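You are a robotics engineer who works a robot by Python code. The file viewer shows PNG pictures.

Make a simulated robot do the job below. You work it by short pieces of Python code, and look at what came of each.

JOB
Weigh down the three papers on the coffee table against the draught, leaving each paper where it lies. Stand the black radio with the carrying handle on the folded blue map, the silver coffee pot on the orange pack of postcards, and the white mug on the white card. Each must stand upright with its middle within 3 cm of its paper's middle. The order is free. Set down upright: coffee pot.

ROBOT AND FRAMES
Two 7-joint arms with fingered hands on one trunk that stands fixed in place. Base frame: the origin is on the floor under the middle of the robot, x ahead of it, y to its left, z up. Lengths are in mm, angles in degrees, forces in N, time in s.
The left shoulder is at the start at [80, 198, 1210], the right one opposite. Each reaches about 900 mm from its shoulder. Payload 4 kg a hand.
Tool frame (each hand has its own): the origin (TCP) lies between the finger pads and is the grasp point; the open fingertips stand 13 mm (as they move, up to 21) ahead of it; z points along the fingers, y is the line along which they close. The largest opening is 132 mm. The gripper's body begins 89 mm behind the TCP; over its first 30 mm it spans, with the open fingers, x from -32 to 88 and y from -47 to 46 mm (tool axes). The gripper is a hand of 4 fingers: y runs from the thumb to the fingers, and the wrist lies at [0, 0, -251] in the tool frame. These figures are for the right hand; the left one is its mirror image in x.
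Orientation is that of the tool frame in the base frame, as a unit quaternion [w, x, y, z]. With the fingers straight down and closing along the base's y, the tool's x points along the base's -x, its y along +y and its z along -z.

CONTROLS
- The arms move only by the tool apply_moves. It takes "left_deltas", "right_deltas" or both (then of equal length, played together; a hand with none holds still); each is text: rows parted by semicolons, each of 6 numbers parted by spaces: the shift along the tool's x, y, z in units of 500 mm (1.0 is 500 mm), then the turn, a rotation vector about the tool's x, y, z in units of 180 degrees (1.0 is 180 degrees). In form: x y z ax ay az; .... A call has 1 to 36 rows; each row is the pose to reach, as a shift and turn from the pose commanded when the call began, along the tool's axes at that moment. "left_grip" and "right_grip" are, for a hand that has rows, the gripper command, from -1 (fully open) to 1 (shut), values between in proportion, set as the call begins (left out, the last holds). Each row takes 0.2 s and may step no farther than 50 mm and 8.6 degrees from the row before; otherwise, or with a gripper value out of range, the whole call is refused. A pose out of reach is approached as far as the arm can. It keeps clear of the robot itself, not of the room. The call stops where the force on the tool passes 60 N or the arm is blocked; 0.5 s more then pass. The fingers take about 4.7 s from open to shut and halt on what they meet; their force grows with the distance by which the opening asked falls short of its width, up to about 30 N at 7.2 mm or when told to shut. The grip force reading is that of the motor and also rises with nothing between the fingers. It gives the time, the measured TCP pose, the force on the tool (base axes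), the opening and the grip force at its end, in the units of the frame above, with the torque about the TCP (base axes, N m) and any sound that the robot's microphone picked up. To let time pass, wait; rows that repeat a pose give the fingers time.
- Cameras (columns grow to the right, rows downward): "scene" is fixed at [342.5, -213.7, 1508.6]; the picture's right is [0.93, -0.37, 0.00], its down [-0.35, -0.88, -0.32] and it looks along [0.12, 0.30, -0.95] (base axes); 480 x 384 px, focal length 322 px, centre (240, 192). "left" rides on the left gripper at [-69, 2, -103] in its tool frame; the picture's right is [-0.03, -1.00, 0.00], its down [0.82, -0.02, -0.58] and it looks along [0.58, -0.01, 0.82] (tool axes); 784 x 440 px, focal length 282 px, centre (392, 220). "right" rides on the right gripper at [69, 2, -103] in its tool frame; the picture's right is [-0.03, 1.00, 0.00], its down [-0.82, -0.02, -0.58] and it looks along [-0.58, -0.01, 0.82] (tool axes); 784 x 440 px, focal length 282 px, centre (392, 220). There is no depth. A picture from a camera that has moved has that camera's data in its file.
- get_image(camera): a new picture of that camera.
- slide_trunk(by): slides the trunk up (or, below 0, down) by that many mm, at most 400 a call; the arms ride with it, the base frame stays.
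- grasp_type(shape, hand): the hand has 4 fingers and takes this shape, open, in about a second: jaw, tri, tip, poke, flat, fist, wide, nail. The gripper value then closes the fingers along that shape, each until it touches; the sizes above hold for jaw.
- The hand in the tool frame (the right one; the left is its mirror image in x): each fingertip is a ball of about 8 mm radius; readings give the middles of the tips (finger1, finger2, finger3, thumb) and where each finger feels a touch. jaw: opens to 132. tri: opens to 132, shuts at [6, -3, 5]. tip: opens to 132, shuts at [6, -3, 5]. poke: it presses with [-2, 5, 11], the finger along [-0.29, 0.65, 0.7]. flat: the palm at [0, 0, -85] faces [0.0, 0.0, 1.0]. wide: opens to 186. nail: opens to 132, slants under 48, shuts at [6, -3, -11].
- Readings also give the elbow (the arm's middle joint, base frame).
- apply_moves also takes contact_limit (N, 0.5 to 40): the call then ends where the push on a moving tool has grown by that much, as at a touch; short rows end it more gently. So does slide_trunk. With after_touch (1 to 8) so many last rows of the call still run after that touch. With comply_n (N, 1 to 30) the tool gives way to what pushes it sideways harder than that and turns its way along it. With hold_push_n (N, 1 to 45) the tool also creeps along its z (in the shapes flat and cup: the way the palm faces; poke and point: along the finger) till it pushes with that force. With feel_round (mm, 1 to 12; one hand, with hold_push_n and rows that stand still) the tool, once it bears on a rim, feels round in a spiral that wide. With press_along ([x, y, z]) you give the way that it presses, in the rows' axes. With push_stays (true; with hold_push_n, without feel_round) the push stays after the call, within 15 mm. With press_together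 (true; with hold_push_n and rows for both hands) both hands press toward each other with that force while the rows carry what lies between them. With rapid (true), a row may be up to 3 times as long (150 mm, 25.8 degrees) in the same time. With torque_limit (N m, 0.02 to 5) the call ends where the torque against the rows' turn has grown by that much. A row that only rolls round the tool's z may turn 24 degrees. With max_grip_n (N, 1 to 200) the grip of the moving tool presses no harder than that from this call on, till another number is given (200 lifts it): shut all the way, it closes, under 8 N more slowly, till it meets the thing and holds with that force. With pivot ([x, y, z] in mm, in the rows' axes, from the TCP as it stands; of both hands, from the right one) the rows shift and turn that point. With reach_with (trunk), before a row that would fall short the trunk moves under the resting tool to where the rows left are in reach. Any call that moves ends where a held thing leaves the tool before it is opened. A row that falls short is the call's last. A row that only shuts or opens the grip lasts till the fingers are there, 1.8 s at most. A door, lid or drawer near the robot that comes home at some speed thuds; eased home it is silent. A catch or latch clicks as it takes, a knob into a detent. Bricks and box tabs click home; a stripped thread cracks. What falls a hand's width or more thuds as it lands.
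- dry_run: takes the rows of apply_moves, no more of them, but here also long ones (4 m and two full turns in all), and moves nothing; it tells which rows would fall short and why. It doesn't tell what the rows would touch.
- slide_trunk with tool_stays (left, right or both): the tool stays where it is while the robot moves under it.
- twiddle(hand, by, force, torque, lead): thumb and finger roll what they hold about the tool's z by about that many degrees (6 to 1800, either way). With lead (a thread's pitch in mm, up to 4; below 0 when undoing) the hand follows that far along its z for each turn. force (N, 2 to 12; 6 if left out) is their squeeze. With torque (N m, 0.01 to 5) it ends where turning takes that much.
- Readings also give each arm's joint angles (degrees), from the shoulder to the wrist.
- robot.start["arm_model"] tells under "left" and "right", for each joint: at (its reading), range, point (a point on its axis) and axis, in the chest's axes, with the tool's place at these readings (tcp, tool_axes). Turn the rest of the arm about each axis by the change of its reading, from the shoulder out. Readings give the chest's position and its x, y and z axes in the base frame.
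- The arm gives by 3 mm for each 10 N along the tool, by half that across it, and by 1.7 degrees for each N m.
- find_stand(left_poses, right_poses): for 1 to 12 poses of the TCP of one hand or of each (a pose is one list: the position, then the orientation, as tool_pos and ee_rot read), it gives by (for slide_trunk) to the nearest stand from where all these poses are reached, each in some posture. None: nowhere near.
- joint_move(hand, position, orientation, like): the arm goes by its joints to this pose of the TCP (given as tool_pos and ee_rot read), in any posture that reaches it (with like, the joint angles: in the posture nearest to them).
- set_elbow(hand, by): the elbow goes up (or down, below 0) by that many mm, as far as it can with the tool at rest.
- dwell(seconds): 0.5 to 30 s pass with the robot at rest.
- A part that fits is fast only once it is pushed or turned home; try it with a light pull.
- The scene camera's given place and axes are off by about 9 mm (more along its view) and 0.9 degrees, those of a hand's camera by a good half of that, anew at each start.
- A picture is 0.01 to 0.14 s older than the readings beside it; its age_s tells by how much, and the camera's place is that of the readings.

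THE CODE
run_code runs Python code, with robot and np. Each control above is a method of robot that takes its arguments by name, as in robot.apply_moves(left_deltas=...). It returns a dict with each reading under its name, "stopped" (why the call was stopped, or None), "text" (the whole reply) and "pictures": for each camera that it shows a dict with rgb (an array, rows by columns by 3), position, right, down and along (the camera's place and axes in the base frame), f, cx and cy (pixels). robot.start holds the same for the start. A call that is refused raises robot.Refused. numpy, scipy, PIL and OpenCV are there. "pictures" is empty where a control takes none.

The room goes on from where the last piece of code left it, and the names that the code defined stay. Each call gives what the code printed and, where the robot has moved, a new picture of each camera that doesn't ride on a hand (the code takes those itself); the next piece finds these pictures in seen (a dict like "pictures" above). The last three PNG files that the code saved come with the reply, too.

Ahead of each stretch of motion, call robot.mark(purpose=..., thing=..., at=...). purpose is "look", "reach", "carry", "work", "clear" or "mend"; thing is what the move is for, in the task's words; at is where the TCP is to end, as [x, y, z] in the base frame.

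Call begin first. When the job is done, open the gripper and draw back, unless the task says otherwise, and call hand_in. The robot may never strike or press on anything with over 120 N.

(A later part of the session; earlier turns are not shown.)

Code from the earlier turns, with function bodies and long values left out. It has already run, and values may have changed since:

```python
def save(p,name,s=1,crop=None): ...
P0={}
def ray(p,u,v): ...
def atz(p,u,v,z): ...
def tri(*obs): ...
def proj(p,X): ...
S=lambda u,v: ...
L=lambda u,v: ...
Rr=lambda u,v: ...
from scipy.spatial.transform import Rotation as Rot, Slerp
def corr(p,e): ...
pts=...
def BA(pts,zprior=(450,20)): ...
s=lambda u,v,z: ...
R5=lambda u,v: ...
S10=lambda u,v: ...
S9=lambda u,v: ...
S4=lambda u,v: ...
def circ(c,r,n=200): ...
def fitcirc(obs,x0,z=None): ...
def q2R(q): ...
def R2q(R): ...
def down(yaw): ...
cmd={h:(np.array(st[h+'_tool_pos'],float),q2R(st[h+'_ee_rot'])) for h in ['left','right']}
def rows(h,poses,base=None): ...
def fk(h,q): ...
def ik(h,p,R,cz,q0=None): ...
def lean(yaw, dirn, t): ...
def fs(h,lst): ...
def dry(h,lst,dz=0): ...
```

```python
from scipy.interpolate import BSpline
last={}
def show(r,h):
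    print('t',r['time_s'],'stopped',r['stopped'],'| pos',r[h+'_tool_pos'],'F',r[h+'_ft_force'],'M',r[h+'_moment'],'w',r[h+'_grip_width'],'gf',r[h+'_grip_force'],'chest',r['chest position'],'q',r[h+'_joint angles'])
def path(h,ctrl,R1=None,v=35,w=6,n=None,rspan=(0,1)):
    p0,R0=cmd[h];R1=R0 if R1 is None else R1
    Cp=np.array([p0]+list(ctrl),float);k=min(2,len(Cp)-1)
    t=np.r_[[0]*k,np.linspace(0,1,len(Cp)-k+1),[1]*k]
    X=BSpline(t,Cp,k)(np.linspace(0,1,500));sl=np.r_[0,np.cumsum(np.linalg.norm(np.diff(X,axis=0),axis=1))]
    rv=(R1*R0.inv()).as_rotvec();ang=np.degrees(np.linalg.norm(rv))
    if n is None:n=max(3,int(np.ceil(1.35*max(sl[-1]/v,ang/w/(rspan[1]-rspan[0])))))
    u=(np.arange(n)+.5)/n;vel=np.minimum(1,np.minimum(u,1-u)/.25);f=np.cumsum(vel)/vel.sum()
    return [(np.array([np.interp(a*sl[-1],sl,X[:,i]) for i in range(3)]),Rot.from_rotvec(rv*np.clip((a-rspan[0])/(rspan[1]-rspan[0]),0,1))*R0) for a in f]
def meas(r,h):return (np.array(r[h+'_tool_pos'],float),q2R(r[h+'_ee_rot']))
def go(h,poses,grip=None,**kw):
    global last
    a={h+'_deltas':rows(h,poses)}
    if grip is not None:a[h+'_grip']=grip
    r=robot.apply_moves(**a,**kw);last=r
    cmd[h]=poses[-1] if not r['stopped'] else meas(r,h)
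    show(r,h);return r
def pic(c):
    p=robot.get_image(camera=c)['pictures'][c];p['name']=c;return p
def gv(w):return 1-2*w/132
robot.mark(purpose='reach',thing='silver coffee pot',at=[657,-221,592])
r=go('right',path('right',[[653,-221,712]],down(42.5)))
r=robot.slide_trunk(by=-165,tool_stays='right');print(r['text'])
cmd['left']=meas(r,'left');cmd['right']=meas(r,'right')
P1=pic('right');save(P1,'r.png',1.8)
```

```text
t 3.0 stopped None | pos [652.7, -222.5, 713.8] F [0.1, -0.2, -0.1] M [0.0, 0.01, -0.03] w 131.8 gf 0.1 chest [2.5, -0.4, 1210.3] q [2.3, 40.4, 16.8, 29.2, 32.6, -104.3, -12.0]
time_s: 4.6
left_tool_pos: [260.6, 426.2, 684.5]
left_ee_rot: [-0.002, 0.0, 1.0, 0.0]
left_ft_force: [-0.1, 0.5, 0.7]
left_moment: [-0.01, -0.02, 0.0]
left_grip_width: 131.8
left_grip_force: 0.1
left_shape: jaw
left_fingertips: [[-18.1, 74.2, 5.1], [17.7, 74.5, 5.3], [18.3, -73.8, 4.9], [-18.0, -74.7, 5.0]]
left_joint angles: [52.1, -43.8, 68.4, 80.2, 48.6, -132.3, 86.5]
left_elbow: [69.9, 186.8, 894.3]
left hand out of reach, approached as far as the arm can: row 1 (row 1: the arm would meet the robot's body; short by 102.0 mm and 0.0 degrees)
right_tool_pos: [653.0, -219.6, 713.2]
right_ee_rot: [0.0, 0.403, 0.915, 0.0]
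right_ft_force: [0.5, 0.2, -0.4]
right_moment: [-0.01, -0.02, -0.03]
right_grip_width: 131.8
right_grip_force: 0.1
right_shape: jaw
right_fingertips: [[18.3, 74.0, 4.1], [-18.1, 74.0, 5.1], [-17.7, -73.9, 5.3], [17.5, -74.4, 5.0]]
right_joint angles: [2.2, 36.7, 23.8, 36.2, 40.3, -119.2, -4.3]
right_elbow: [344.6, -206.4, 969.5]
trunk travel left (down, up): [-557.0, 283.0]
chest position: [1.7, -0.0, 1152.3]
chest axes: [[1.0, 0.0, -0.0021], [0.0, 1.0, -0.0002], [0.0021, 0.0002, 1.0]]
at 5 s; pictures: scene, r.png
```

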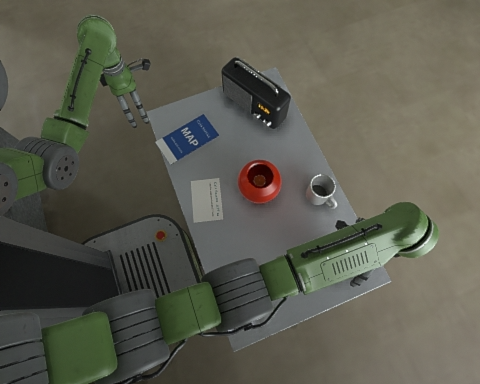

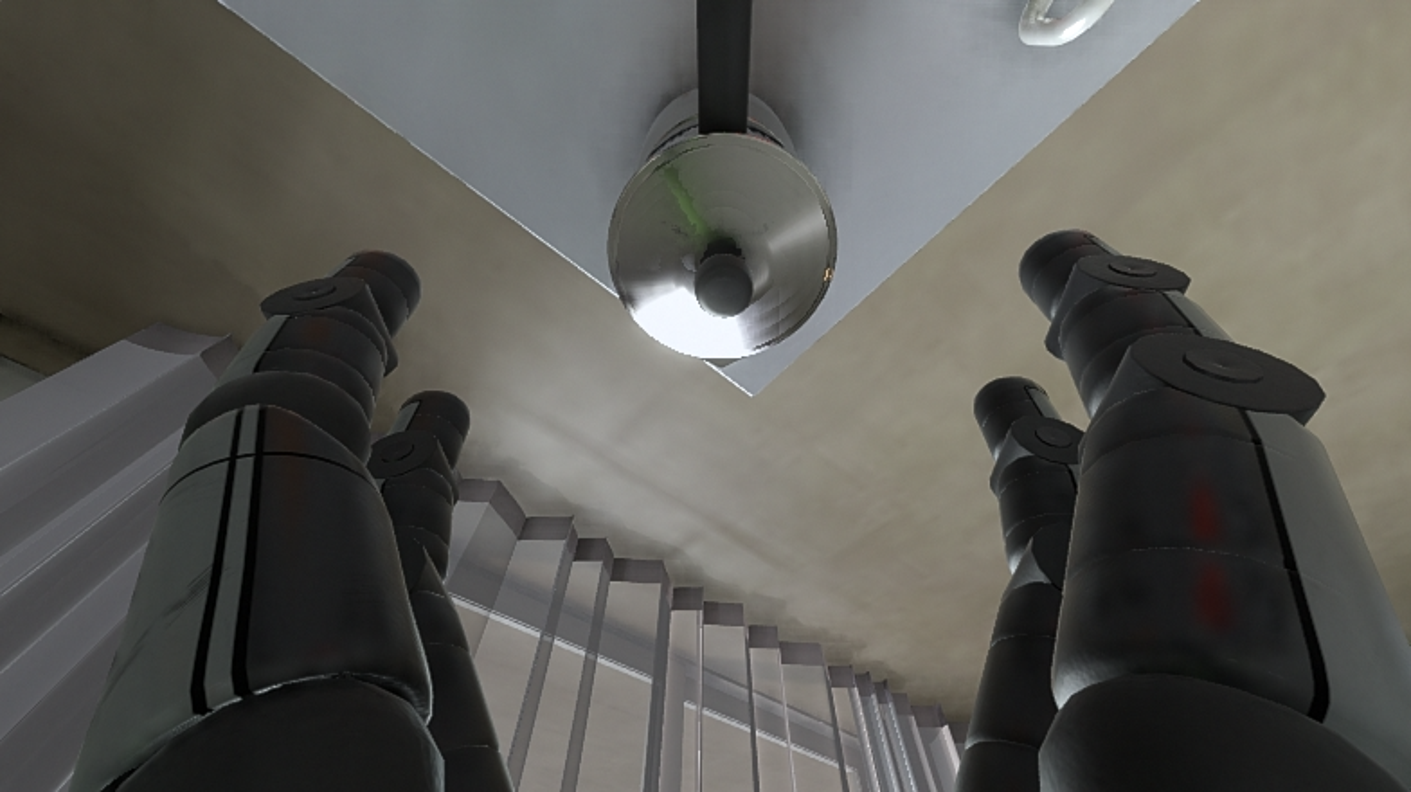

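```python
R18=lambda u,v:(P1,u/1.8,v/1.8)
pts2=list(pts)
pts2[10]=(pts[10][0]+[R18(752,396)],0)
pts2[11]=([S(886,866),(P0['right'],270+297/5,190+808/5),R18(724,290)],None)
E,ZT=BA(pts2)
cs=corr(P0['scene'],E['scene']);cr=corr(P0['right'],E['right']);c1=corr(P1,E['right'])
print('pot rim',fitcirc([R5(*q) for q in [(120,650),(160,588),(290,552),(400,568),(490,630),(515,685),(470,760),(380,790)]]+[S9(*q) for q in [(430,860),(470,770),(570,730),(670,768),(728,880),(680,1010),(590,1038),(480,990)]]+[(c1,u/1.8,v/1.8) for u,v in [(608,248),(640,168),(722,133),(803,163),(838,245),(805,323),(722,359),(640,326)]],[652,-220,610,46]))
D=down(42.5)
print('pot+post',fs('right',[([657,-221,592],D),([384,-192,597],D)]))
print('potup+post',fs('right',[([657,-221,700],D),([384,-192,597],D)]))
print('potup+post',fs('right',[([657,-221,750],D),([384,-192,597],D)]))
print('  pot',dry('right',[([657,-221,700],D),([657,-221,592],D),([657,-221,630],D),([384,-192,630],D),([384,-192,597],D),([384,-192,690],D)],0))
A=lean(26.7,26.7,15);B=lean(12.5,12.5,15)
print('radio+map',fs('left',[([655,424,610],A),([372,382,614],B)]),fs('left',[([655,424,710],A),([372,382,614],B)]))
print('  radio',dry('left',[([640,417,690],A),([655,424,610],A),([655,424,650],A),([372,382,650],B),([372,382,614],B),([360,380,690],B)],0))
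for dy in [-30,-50,-70]:
    t=28;A=lean(50,-40,t);B=lean(50+dy,-40+dy,t);M=lean(50+dy/2,-40+dy/2,t);zb=B.apply([0,0,1])
    print(dy,dry('left',[([680,40,660],A),([640,30,660],A),([480,70,660],M),([355,136,600],B),([355,136,520],B),(np.array([355,136,520])-90*zb,B)],0), fs('left',[([714,10,620],A),([355,136,520],B)]))
```

```text
cost 4.371443329290549 z 449.0299031787027 4.443749716538808
[[  1.15  -0.55 -10.03  -0.08  -0.05   0.08]
 [ -0.17  -0.78   0.57   0.03   0.08  -0.18]
 [ -2.19   2.1    4.31  -0.17  -0.03  -0.03]]
[[ 267.4  553.3  448.9]
 [ 259.5  414.5  453. ]
 [ 282.3  306.6  453.1]
 [ 289.2  420.6  453.1]
 [ 311.2  313.2  453.1]
 [ 329.7  220.2  449.9]
 [ 289.5   74.8  449.4]
 [ 425.7  194.8  449.5]
 [ 386.1   48.3  449.5]
 [ 380.8 -286.5  454. ]
 [ 810.9 -343.2  449. ]
 [ 661.3 -224.   649. ]
 [ 720.6    9.4  540.6]]
pot rim (array([ 663.1, -225.2,  616.6,   46.4]), array([-0.1,  0.3,  0.7,  1.2, -0.4,  0. ,  0.9,  1.4, -1.1, -1.1,  0.2,
        1. , -0.4,  0.4,  0.3,  0.2, -0.4,  0.2,  0. , -0.2, -0.7, -1.1,
       -0.7, -0.5]))
pot+post by: -200.0
potup+post by: -200.0
potup+post by: -100.0
  pot right hand would fall short: row 2 (row 2: the arm is stretched; short by 12.0 mm and 0.0 degrees; another posture of the arm reaches the last pose; with reach_with the robot looks for a place from which the rows are in reach)
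radio+map by: -200.0 by: -200.0
  radio every row is in reach
-30 every row is in reach by: -200.0
-50 every row is in reach by: -200.0
-70 every row is in reach by: -100.0
at 5 s; pictures: scene
```

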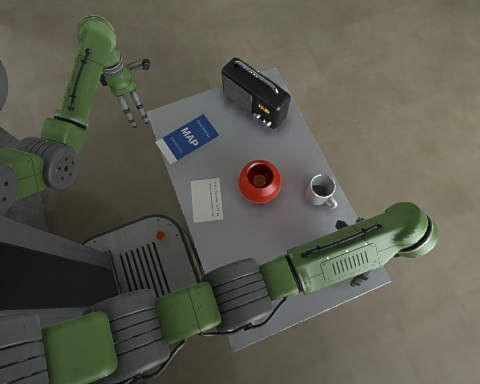

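```python
ZT=449.5
s=lambda u,v,z:atz(cs,130+u/4,40+v/4,z).round(1)
mp=np.array([s(*q,ZT+4) for q in [(101,408),(165,498),(357,379),(295,295)]]);print('map',mp.mean(0))
cd=np.array([s(*q,ZT) for q in [(243,564),(256,731),(373,717),(357,552)]]);print('card',cd.mean(0))
pc=np.array([s(391,1069,ZT+5)]+[atz(cr,u/1.6,v/1.6,ZT+5) for u,v in [(425,59),(602,199),(693,80)]]);print('post',pc.mean(0))
AMUG=lean(50,-40,28)
pl=path('left',[[470,270,710],[686,38,708]],AMUG,v=45)
pr=path('right',[[662,-224.5,698]],down(42.5),n=len(pl))
d=robot.dry_run(left_deltas=rows('left',pl),right_deltas=rows('right',pr));print(d['text'])
if 'fall short' not in d['text']:
    robot.mark(purpose='reach',thing='white mug',at=[686,38,708])
    r=robot.apply_moves(left_deltas=rows('left',pl),right_deltas=rows('right',pr));show(r,'left');show(r,'right')
    cmd['left']=pl[-1];cmd['right']=pr[-1]
    P2l=pic('left');P2r=pic('right')
    if not r['stopped'] and np.linalg.norm(np.array(r['right_tool_pos'])-pr[-1][0])<5:
        robot.mark(purpose='reach',thing='silver coffee pot',at=[662,-224.5,588])
        r=robot.slide_trunk(by=-110);print(r['text'])
        cmd['left']=meas(r,'left');cmd['right']=meas(r,'right')
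    P3l=pic('left');P3r=pic('right');save(P3l,'l.png',1.8);save(P3r,'r.png',1.8)
```

```text
map [374.15  383.325 453.5  ]
card [358.275 134.8   449.5  ]
post [ 388.16206777 -195.98138378  454.5       ]
every row is in reach
left fingertips at the last pose, as now bent (base frame): [[747.0, 83.0, 714.0], [722.0, 103.0, 697.0], [627.0, -10.0, 697.0], [651.0, -31.0, 714.0]]
right fingertips at the last pose, as now bent (base frame): [[704.0, -163.0, 694.0], [728.0, -189.0, 694.0], [619.0, -289.0, 693.0], [595.0, -263.0, 693.0]]
t 6.1 stopped stopped in row 3 (left hand): the arm was blocked (arm near the robot's body); the commanded pose is now the measured one | pos [267.5, 422.0, 685.9] F [-0.2, -0.2, 0.5] M [0.01, -0.01, -0.01] w 131.8 gf 0.1 chest [1.6, -0.3, 1149.2] q [50.6, -41.6, 64.7, 83.8, 51.5, -136.0, 90.1]
t 6.1 stopped stopped in row 3 (left hand): the arm was blocked (arm near the robot's body); the commanded pose is now the measured one | pos [652.2, -220.5, 714.0] F [-0.9, 1.0, -0.2] M [0.0, -0.01, -0.01] w 131.8 gf 0.1 chest [1.6, -0.3, 1149.2] q [2.3, 35.4, 27.9, 33.0, 40.0, -118.6, -4.7]
at 6 s; pictures: scene, l.png, r.png
```

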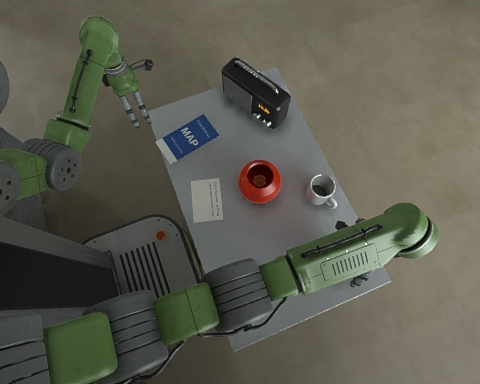

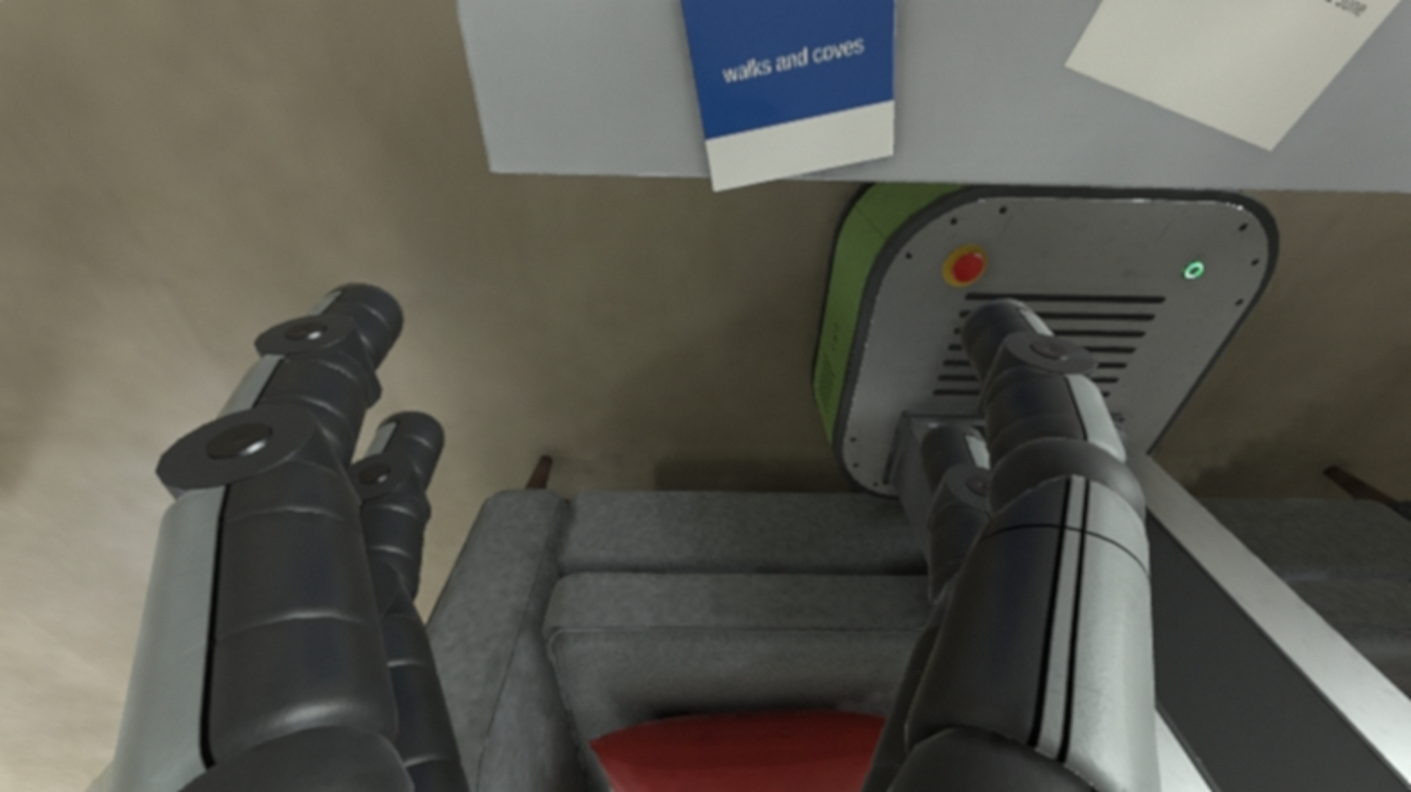

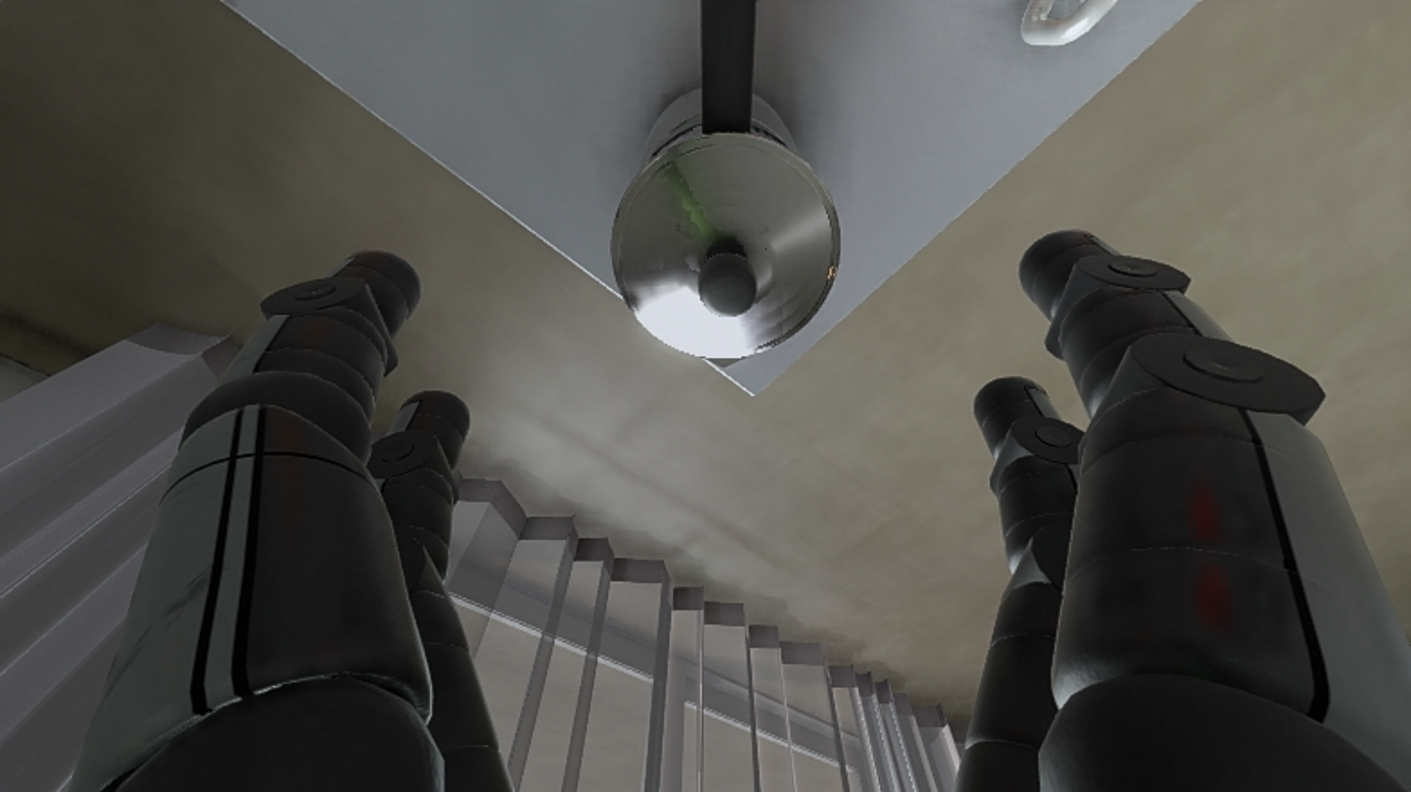

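```python
cmd['left']=meas(r,'left');cmd['right']=meas(r,'right')
pl=path('left',[[360,470,688],[560,330,705],[686,38,708]],AMUG,v=45,rspan=(.2,1))
pr=path('right',[[662,-224.5,698]],down(42.5),n=len(pl))
q=r['left_joint angles']
for p,R in pl[:9]:
    w=p-251*R.apply([0,0,1]);print(p.round(0),round(np.linalg.norm(w[:2]-[80,198])))
d=robot.dry_run(left_deltas=rows('left',pl),right_deltas=rows('right',pr));print(d['text'])
if 'fall short' not in d['text']:
    robot.mark(purpose='reach',thing='white mug',at=[686,38,708])
    r=robot.apply_moves(left_deltas=rows('left',pl),right_deltas=rows('right',pr));show(r,'left');show(r,'right')
    cmd['left']=pl[-1];cmd['right']=pr[-1]
    if r['stopped']:cmd['left']=meas(r,'left');cmd['right']=meas(r,'right')
    P2l=pic('left');P2r=pic('right');save(P2l,'l.png',1.8);save(P2r,'r.png',1.8)
```

```text
[271. 424. 686.] 296
[283. 429. 686.] 307
[303. 436. 687.] 326
[332. 441. 688.] 350
[370. 439. 690.] 377
[411. 428. 693.] 399
[448. 408. 696.] 414
[482. 382. 698.] 425
[511. 352. 700.] 432
every row is in reach
left fingertips at the last pose, as now bent (base frame): [[747.0, 81.0, 712.0], [723.0, 102.0, 695.0], [627.0, -11.0, 694.0], [652.0, -32.0, 711.0]]
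right fingertips at the last pose, as now bent (base frame): [[705.0, -162.0, 693.0], [729.0, -189.0, 693.0], [620.0, -289.0, 693.0], [596.0, -262.0, 693.0]]
t 11.3 stopped None | pos [685.8, 36.0, 706.2] F [-1.0, -0.3, -0.5] M [0.0, -0.03, -0.01] w 131.8 gf 0.1 chest [3.1, -0.7, 1144.8] q [-9.5, 17.9, 38.5, 42.1, 39.9, -88.1, 84.5]
t 11.3 stopped None | pos [662.7, -225.2, 698.5] F [0.0, -0.3, 0.6] M [0.01, 0.01, 0.01] w 131.8 gf 0.0 chest [3.1, -0.7, 1144.8] q [2.7, 39.6, 24.2, 28.8, 36.9, -112.9, -8.1]
at 11 s; pictures: scene, l.png, r.png
```

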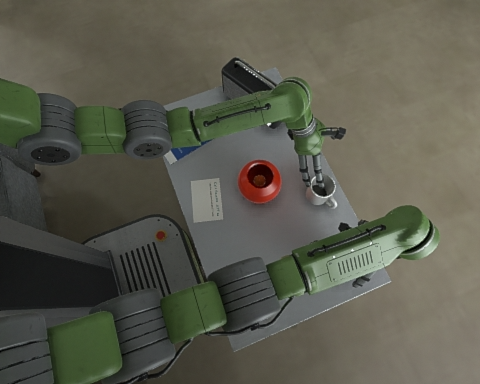

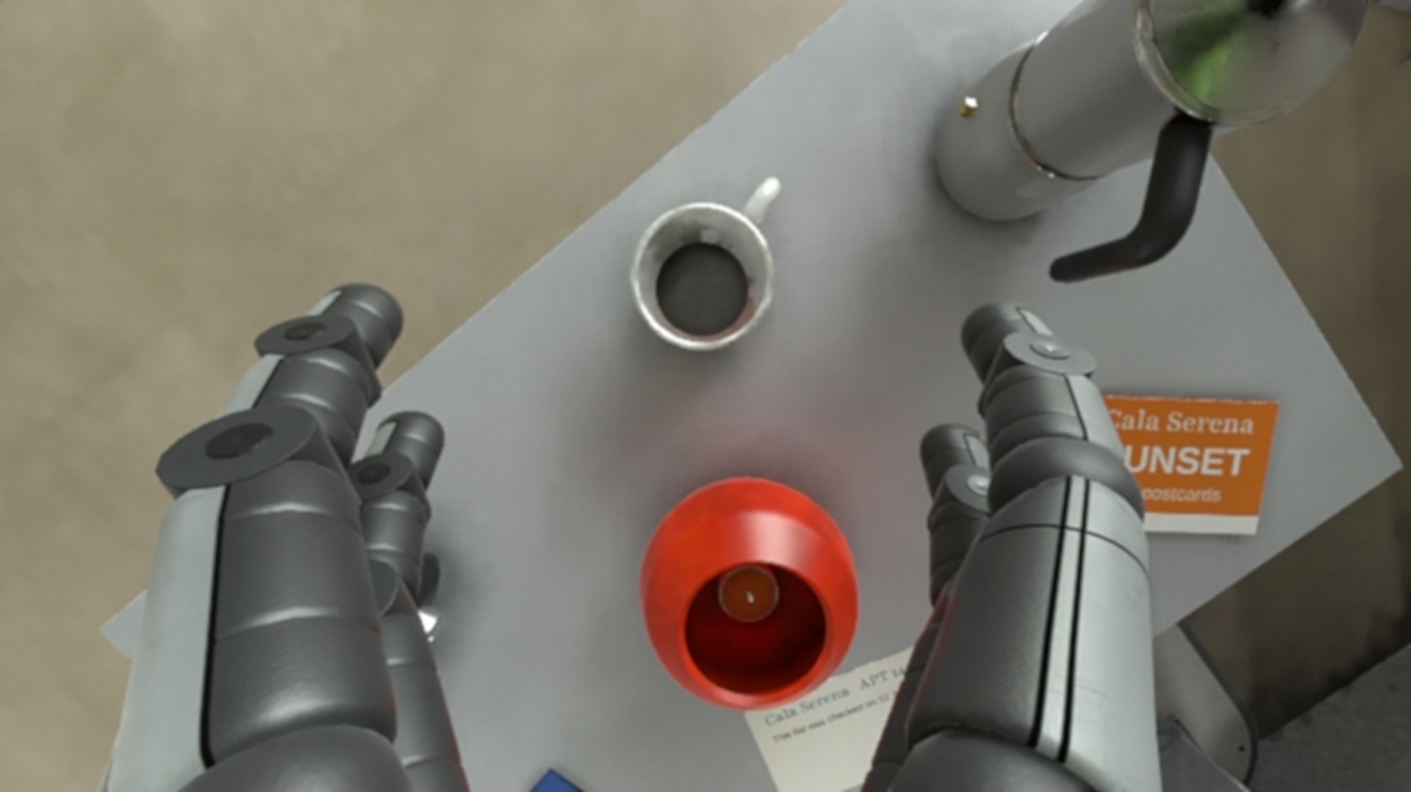

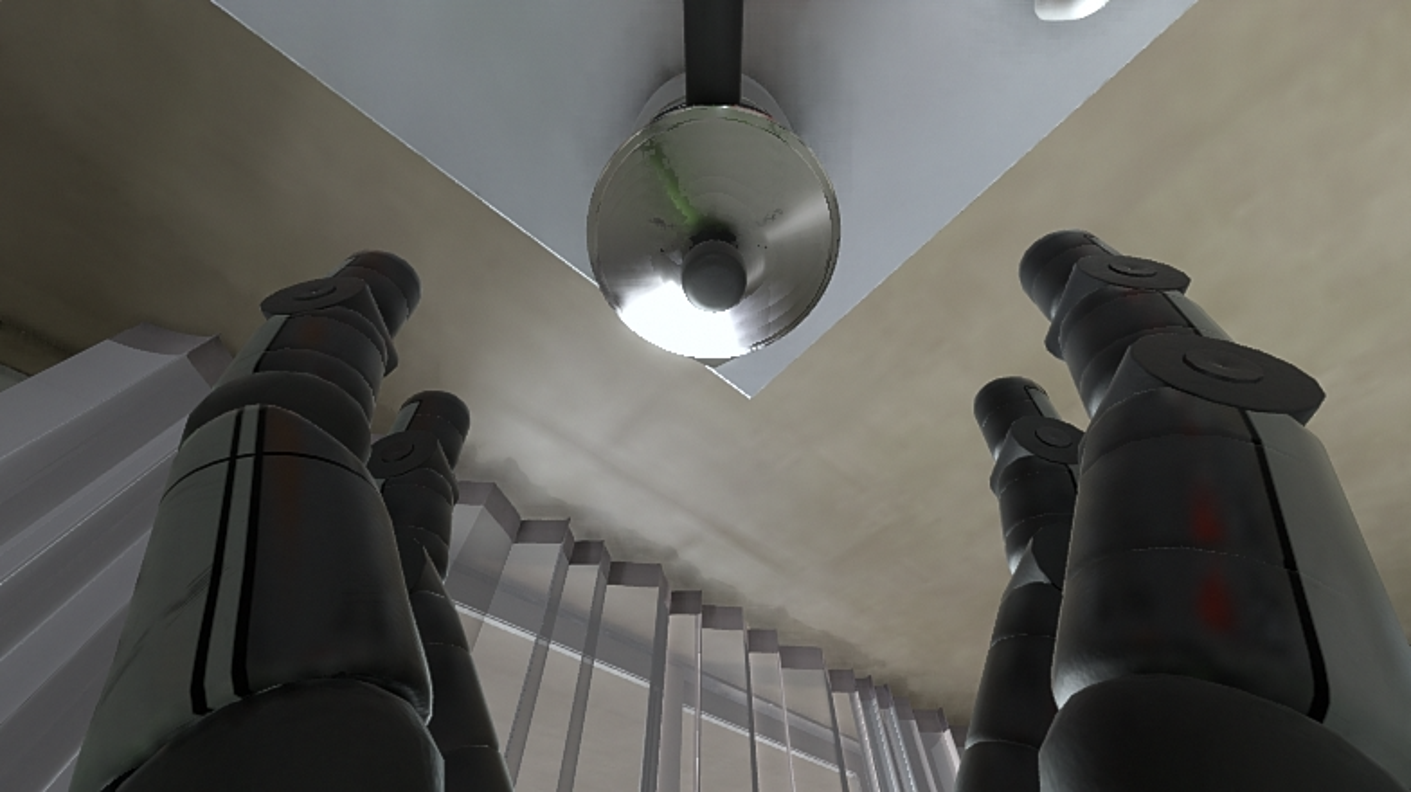

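```python
L2=lambda u,v:(P2l,u/1.8,v/1.8);R2=lambda u,v:(P2r,u/1.8,v/1.8);L3=lambda u,v:(P3l,u/1.8,v/1.8)
p3=[(list(o),h) for o,h in pts2]
for i,ob in [(0,L3(490,172)),(1,L3(714,191)),(2,L3(894,154)),(3,L3(705,140)),(4,L3(894,100)),(5,L3(1065,66)),(6,L3(1271,151)),(7,L2(743,713)),(9,L2(1279,402)),(10,R2(750,399)),(11,R2(714,279)),(12,L2(702,276))]:p3[i][0].append(ob)
p3+=[([S(415,1247),L2(1403,465)],0),([S(583,110),L2(101,629)],0),([S(391,1069),L2(1256,534)],5),([S(357,379),L2(550,769)],4)]
E,ZT=BA(p3)
cs=corr(P0['scene'],E['scene']);cr=corr(P0['right'],E['right']);c1=corr(P1,E['right']);c2r=corr(P2r,E['right']);c2l=corr(P2l,E['left'])
K=lambda c,l:[(c,u/1.8,v/1.8) for u,v in l]
pot=fitcirc([R5(*q) for q in [(120,650),(160,588),(290,552),(400,568),(490,630),(515,685),(470,760),(380,790)]]+K(c1,[(608,248),(640,168),(722,133),(803,163),(838,245),(805,323),(722,359),(640,326)])+K(c2r,[(587,232),(713,104),(841,228),(714,359)])+K(c2l,[(1134,30),(1160,92),(1230,126),(1320,90),(1368,10)]),[652,-220,610,46]);print('pot',pot)
mugobs=[R5(*q) for q in [(1025,578),(1075,510),(1190,475),(1280,505),(1305,550),(1240,628),(1130,648),(1050,625)]]+K(c2l,[(630,276),(702,202),(774,276),(702,350)])
print('mug',fitcirc(mugobs,[713,10,545,40]),atz(c2l,775/1.8,181/1.8,515))
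print('vase top',fitcirc(K(c2l,[(683,635),(755,561),(827,632),(755,695)])+[S4(*q) for q in [(468,545),(520,495),(575,545),(520,593)]],[540,110,570,40]))
if np.linalg.norm(pot[0][:2]-np.array(r['right_tool_pos'][:2]))<5:
    robot.mark(purpose='reach',thing='silver coffee pot',at=[662,-224.5,588])
    r=robot.slide_trunk(by=-110);print(r['text'])
    cmd['left']=meas(r,'left');cmd['right']=meas(r,'right')
    P4l=pic('left');P4r=pic('right');save(P4l,'l.png',1.8);save(P4r,'r.png',1.8)
```

```text
cost 27.49671158965909 z 445.92386489690847 3.623661198555876
[[ 0.89 -0.16 -9.88 -0.06 -0.12 -0.11]
 [-0.03 -4.95  0.67 -0.73  0.25 -0.61]
 [-1.8   1.19  4.92 -0.08  0.07 -0.09]]
[[ 263.5  555.7  446. ]
 [ 256.8  415.9  450. ]
 [ 280.9  307.5  450. ]
 [ 286.1  422.4  450.1]
 [ 309.5  314.5  450. ]
 [ 328.4  221.6  446.7]
 [ 288.7   75.5  446.1]
 [ 424.2  197.   447.3]
 [ 384.9   50.1  446.5]
 [ 380.3 -286.6  450.1]
 [ 812.3 -342.7  445.9]
 [ 661.2 -222.9  647.2]
 [ 720.    10.3  539.2]
 [ 270.2 -344.2  445.3]
 [ 804.9  559.8  446. ]
 [ 298.1 -219.6  450.8]
 [ 484.9  355.8  450.1]]
pot (array([ 664.8, -224.1,  612.6,   46.9]), array([ 0.5, -0. , -0.7, -0.5, -1.8, -0.7,  1.4,  2.6,  1. ,  1.2,  0.2,
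       -0.8, -1.8, -1.9, -0.5,  0.7,  1.5,  1.1, -1.7, -0.3,  2.2,  1.7,
        0.3, -1.7, -2.1]))
mug (array([719.3,  10.4, 541.3,  40.5]), array([ 0.8,  0.5,  0.5, -1.3,  0.4,  1.6, -1. , -0.2, -0.3, -0.4, -0.5,
       -0.1])) [738.58893526 -59.36746194 515.        ]
vase top (array([541.7, 110.7, 557.9,  42.2]), array([-0.7,  0.1,  0.2, -0.5,  0.7,  0.4,  0.4, -0.7]))
time_s: 13.1
left_tool_pos: [685.6, 35.7, 598.0]
left_ee_rot: [0.228, 0.33, 0.913, -0.08]
left_ft_force: [-0.9, 1.0, 0.8]
left_moment: [0.01, 0.0, 0.0]
left_grip_width: 131.8
left_grip_force: 0.0
left_shape: jaw
left_fingertips: [[-18.1, 74.2, 5.1], [17.7, 74.5, 5.3], [18.3, -73.8, 4.9], [-18.0, -74.7, 5.0]]
left_joint angles: [-9.5, 19.3, 33.9, 46.0, 40.2, -89.0, 85.1]
left_elbow: [286.2, 156.0, 810.9]
right_tool_pos: [662.4, -226.9, 589.5]
right_ee_rot: [0.0, 0.403, 0.915, 0.0]
right_ft_force: [0.2, -0.7, 0.1]
right_moment: [-0.03, -0.03, 0.01]
right_grip_width: 131.8
right_grip_force: 0.1
right_shape: jaw
right_fingertips: [[18.3, 74.0, 4.1], [-18.1, 74.0, 5.1], [-17.7, -73.9, 5.3], [17.5, -74.4, 5.0]]
right_joint angles: [2.7, 40.5, 21.5, 30.5, 36.9, -112.8, -8.2]
right_elbow: [354.6, -212.7, 864.8]
trunk travel left (down, up): [-448.0, 392.0]
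chest position: [3.2, 0.5, 1039.3]
chest axes: [[1.0, 0.0, -0.0031], [0.0, 1.0, 0.0004], [0.0031, -0.0004, 1.0]]
stops so far: 1
at 13 s; pictures: scene, l.png, r.png
```

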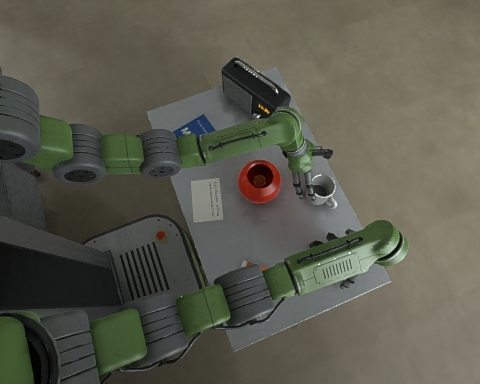

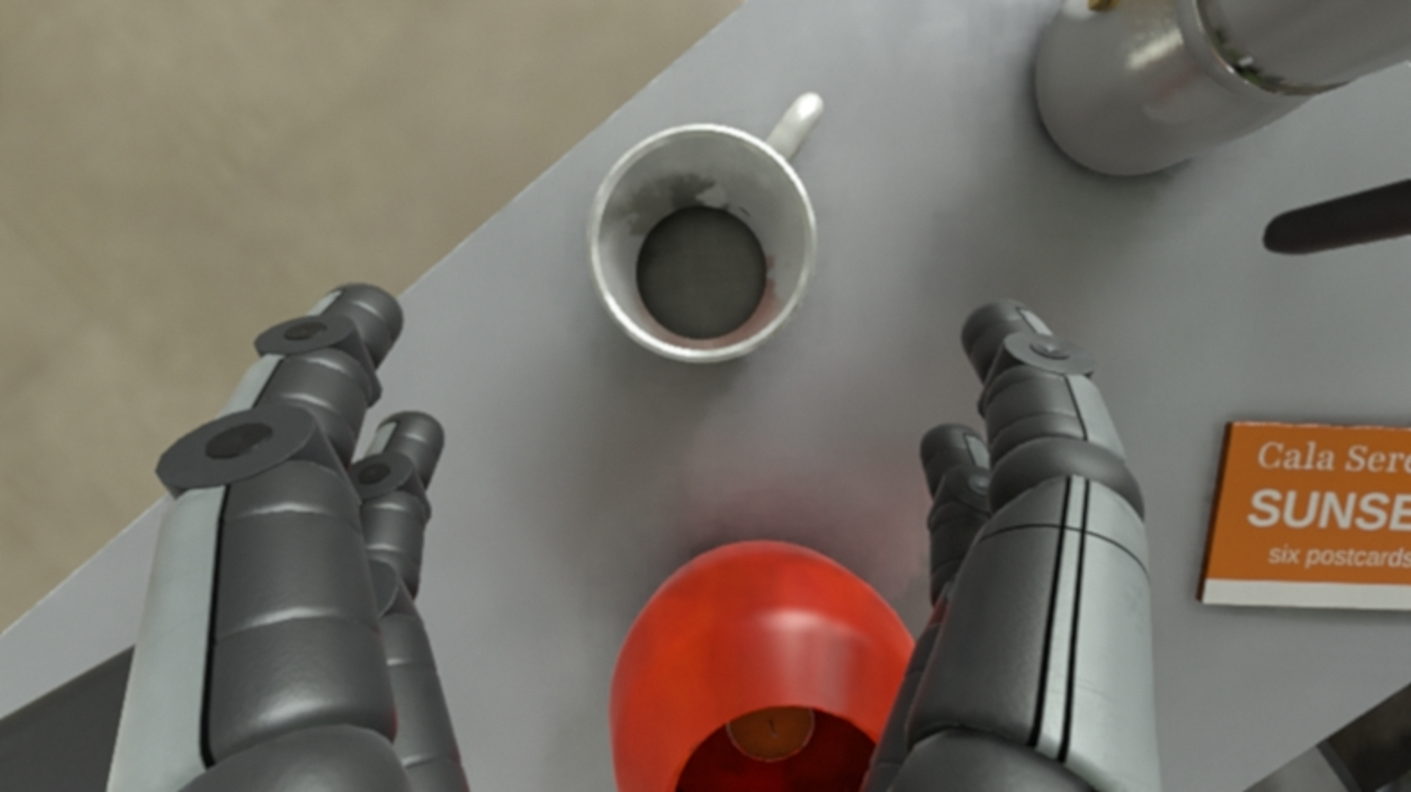

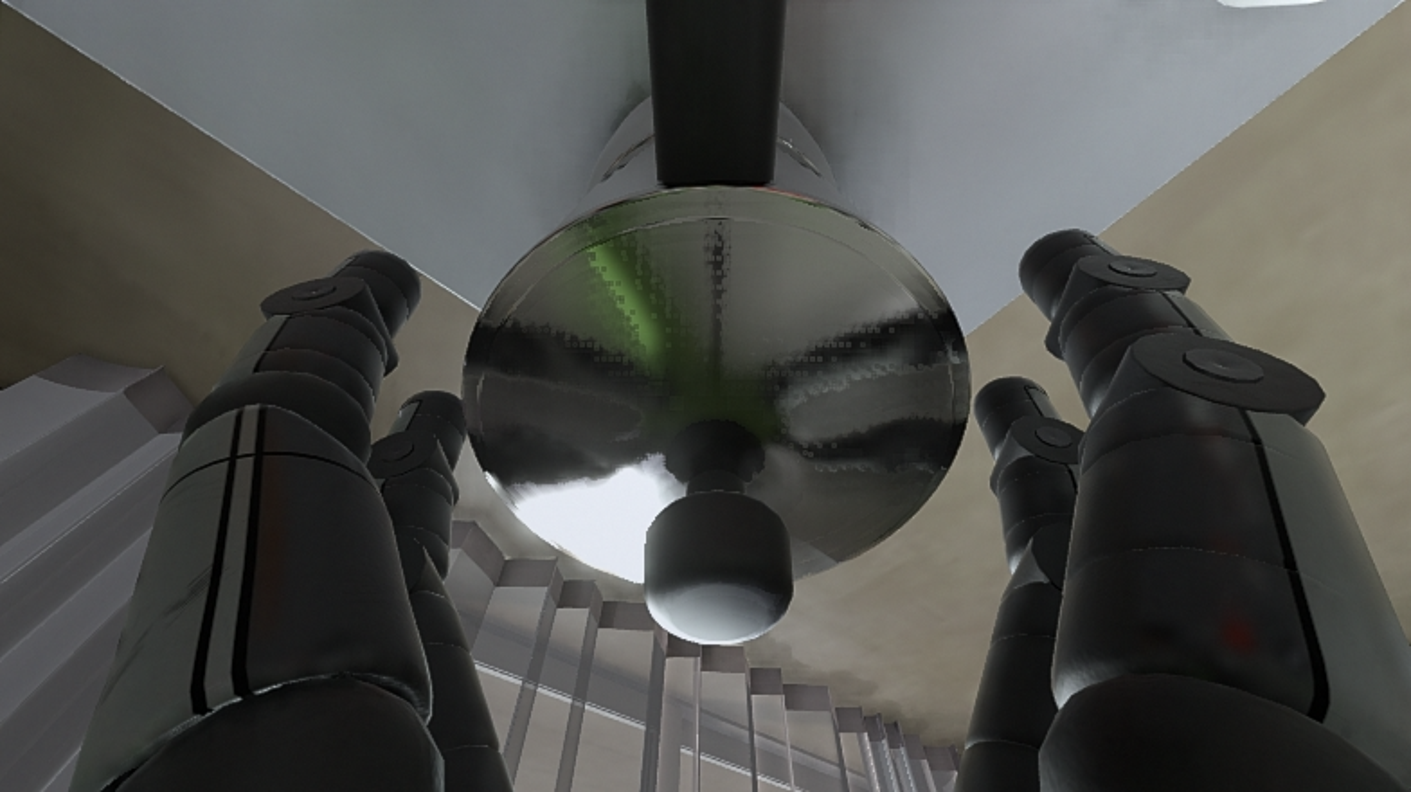

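```python
for e in [np.zeros(6),E['right']]:
    a,b=corr(P2r,e),corr(P4r,e)
    print(fitcirc(K(a,[(587,232),(713,104),(841,228),(714,359)])+K(b,[(462,390),(530,245),(716,185),(900,245),(971,388),(900,532),(545,545)]),[660,-220,610,46]),tri(*K(a,[(714,279)]),*K(b,[(719,590)])))
# finger tips as check of the camera's mount
pT,RT=cmd['right']
for e in [np.zeros(6),E['right']]:
    print((proj(corr(P4r,e),pT+RT.apply(r['right_fingertips']))*1.8).round(0).tolist())
print(dry('right',[([662,-225,586],D),([662,-225,630],D),([388,-196,630],D),([388,-196,588],D),([388,-196,690],D)]))
print(dry('right',[([662,-225,586],D),([662,-225,630],D),([388,-196,630],D),([388,-196,588],D),([388,-196,690],D),([470,-300,720],D)]))
```

```text
(array([ 660.1, -219.5,  619.7,   46.2]), array([-1.1, -0.3, -0.1,  0.4, -0.3,  0.9,  0.5,  0.2, -0.6,  0. ,  0.4])) (array([ 659.4, -218.6,  650.3]), [0.2, 0.2])
(array([ 661.6, -223.7,  616.3,   46.3]), array([-1.1, -0.4, -0.1,  0.4, -0.3,  1. ,  0.5,  0.2, -0.6,  0. ,  0.4])) (array([ 660.8, -222.8,  646.9]), [0.2, 0.2])
[[1024.0, 304.0], [977.0, 427.0], [434.0, 436.0], [381.0, 321.0]]
[[1046.0, 295.0], [993.0, 423.0], [430.0, 432.0], [374.0, 311.0]]
every row is in reach
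right hand would fall short: row 6 (row 6: the arm would meet the robot's body; short by 117.0 mm and 0.0 degrees; another posture of the arm reaches the last pose; with reach_with the robot looks for a place from which the rows are in reach)
at 13 s; pictures: scene
```

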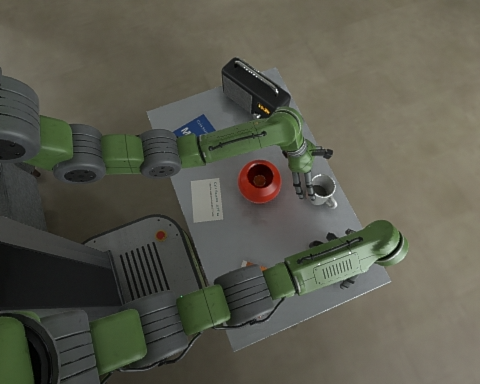

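```python
robot.mark(purpose='reach',thing='silver coffee pot',at=[662,-226,588])
r=go('right',[cmd['right']]*2,grip=1);print(r['text'])
P5r=pic('right');save(P5r,'r.png',1.8)
```

```text
t 17.0 stopped None | pos [662.8, -225.6, 586.5] F [0.2, 0.6, -1.4] M [0.0, -0.08, 0.0] w 71.8 gf 30.4 chest [3.3, -1.5, 1038.8] q [2.7, 39.9, 21.9, 30.8, 36.9, -113.0, -8.1]
time_s: 17.0
left_tool_pos: [686.4, 36.3, 597.5]
left_ee_rot: [0.227, 0.331, 0.912, -0.08]
left_ft_force: [-0.5, -0.4, -0.1]
left_mean force: [-0.11, 0.11, -0.06]
left_moment: [-0.04, 0.0, 0.02]
left_grip_width: 131.8
left_grip_force: 0.1
left_shape: jaw
left_fingertips: [[-18.1, 74.2, 5.1], [17.7, 74.5, 5.3], [18.3, -73.8, 4.9], [-18.0, -74.7, 5.0]]
left_joint angles: [-9.5, 19.3, 33.8, 46.0, 40.1, -88.9, 85.0]
left_elbow: [286.2, 156.0, 810.9]
right_tool_pos: [662.8, -225.6, 586.5]
right_ee_rot: [0.0, 0.403, 0.915, 0.0]
right_ft_force: [0.2, 0.6, -1.4]
right_mean force: [-0.05, -0.13, -0.09]
right_moment: [0.0, -0.08, 0.0]
right_grip_width: 71.8
right_grip_force: 30.4
right_shape: jaw
right_fingertips: [[18.1, 42.8, 4.5], [-18.3, 44.4, 5.3], [-18.2, -44.3, 4.9], [19.0, -43.7, 5.1]]
right_touch: [[17.5, 39.3, 5.4], [-16.9, 40.0, 5.7], [-16.3, -41.1, 5.0], [16.9, -40.2, 4.2]]
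right_joint angles: [2.7, 39.9, 21.9, 30.8, 36.9, -113.0, -8.1]
right_elbow: [353.0, -207.9, 864.8]
right joints allow a turn about the tool's z of: [180.0, -160.0]
trunk travel left (down, up): [-448.0, 392.0]
chest position: [3.3, -1.5, 1038.8]
chest axes: [[1.0, 0.0, -0.0039], [0.0, 1.0, 0.0006], [0.0039, -0.0006, 1.0]]
stops so far: 1
at 17 s; pictures: scene, r.png
```

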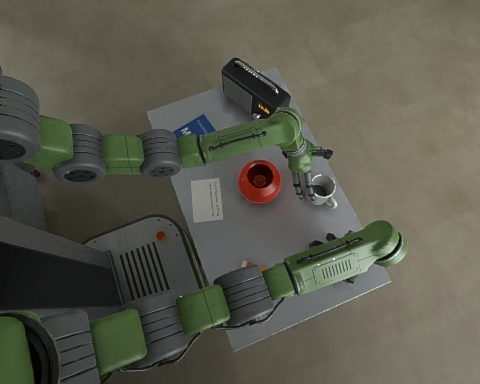

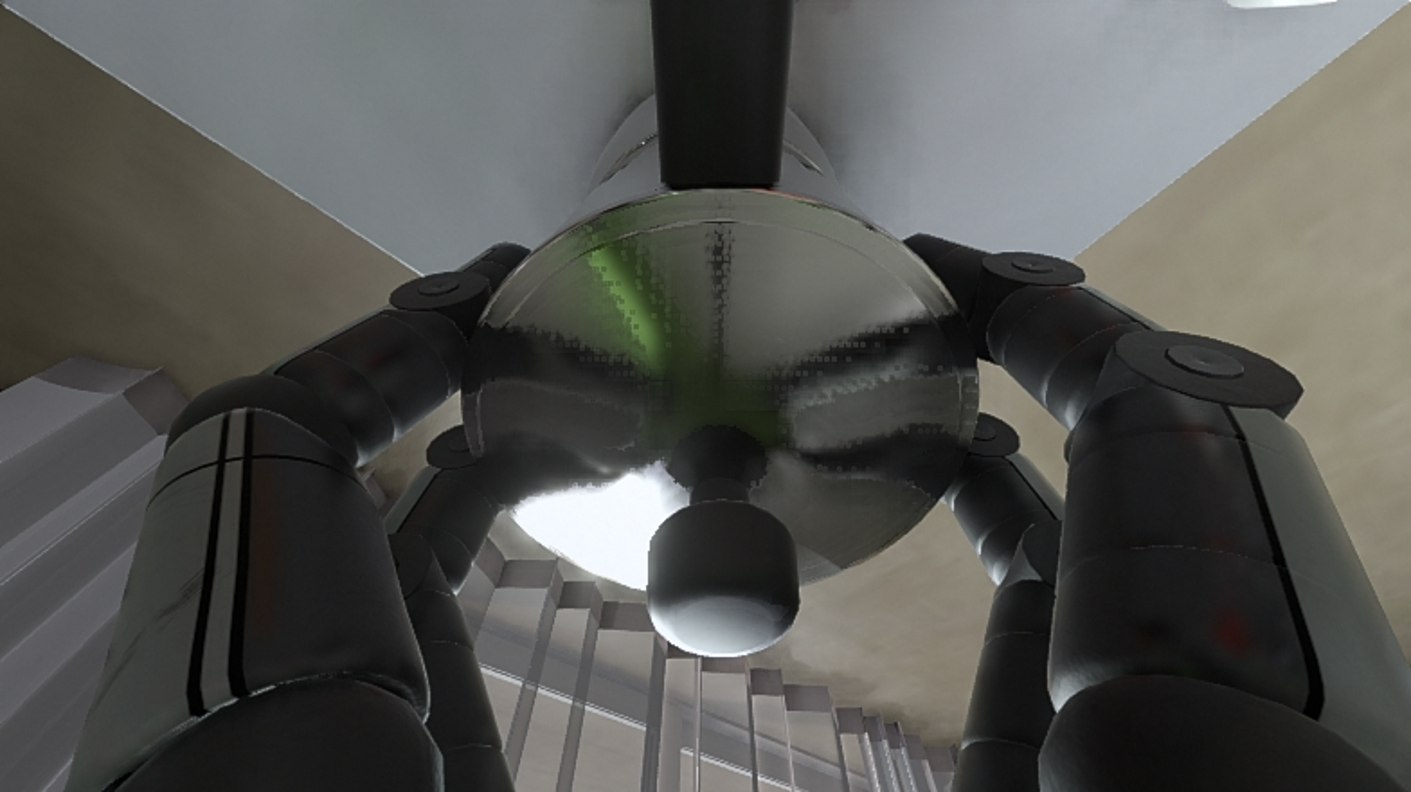

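```python
cmd['right']=(np.array([662.7,-225.6,587.5]),down(42.5))
robot.mark(purpose='carry',thing='silver coffee pot',at=[388,-195,592])
r=go('right',path('right',[[662,-225.5,645],[525,-210,648],[388,-195,645],[388,-195,610]],v=30))
print(r.get('right_touch'),r['right_ee_rot'])
P6r=pic('right');P6l=pic('left');save(P6r,'r.png',1.8);save(P6l,'l.png',1.8)
```

```text
t 21.2 stopped None | pos [386.9, -194.6, 610.0] F [0.3, -0.4, -5.1] M [-0.02, -0.04, 0.0] w 71.7 gf 30.5 chest [2.1, 0.3, 1040.5] q [-0.6, -43.6, 76.5, 76.2, 53.9, -140.1, 12.1]
[[17.0, 38.9, 5.3], [-16.4, 40.5, 5.7], [-16.4, -41.1, 4.9], [16.8, -40.6, 5.1]] [0.0, 0.403, 0.915, 0.0]
at 21 s; pictures: scene, r.png, l.png
```

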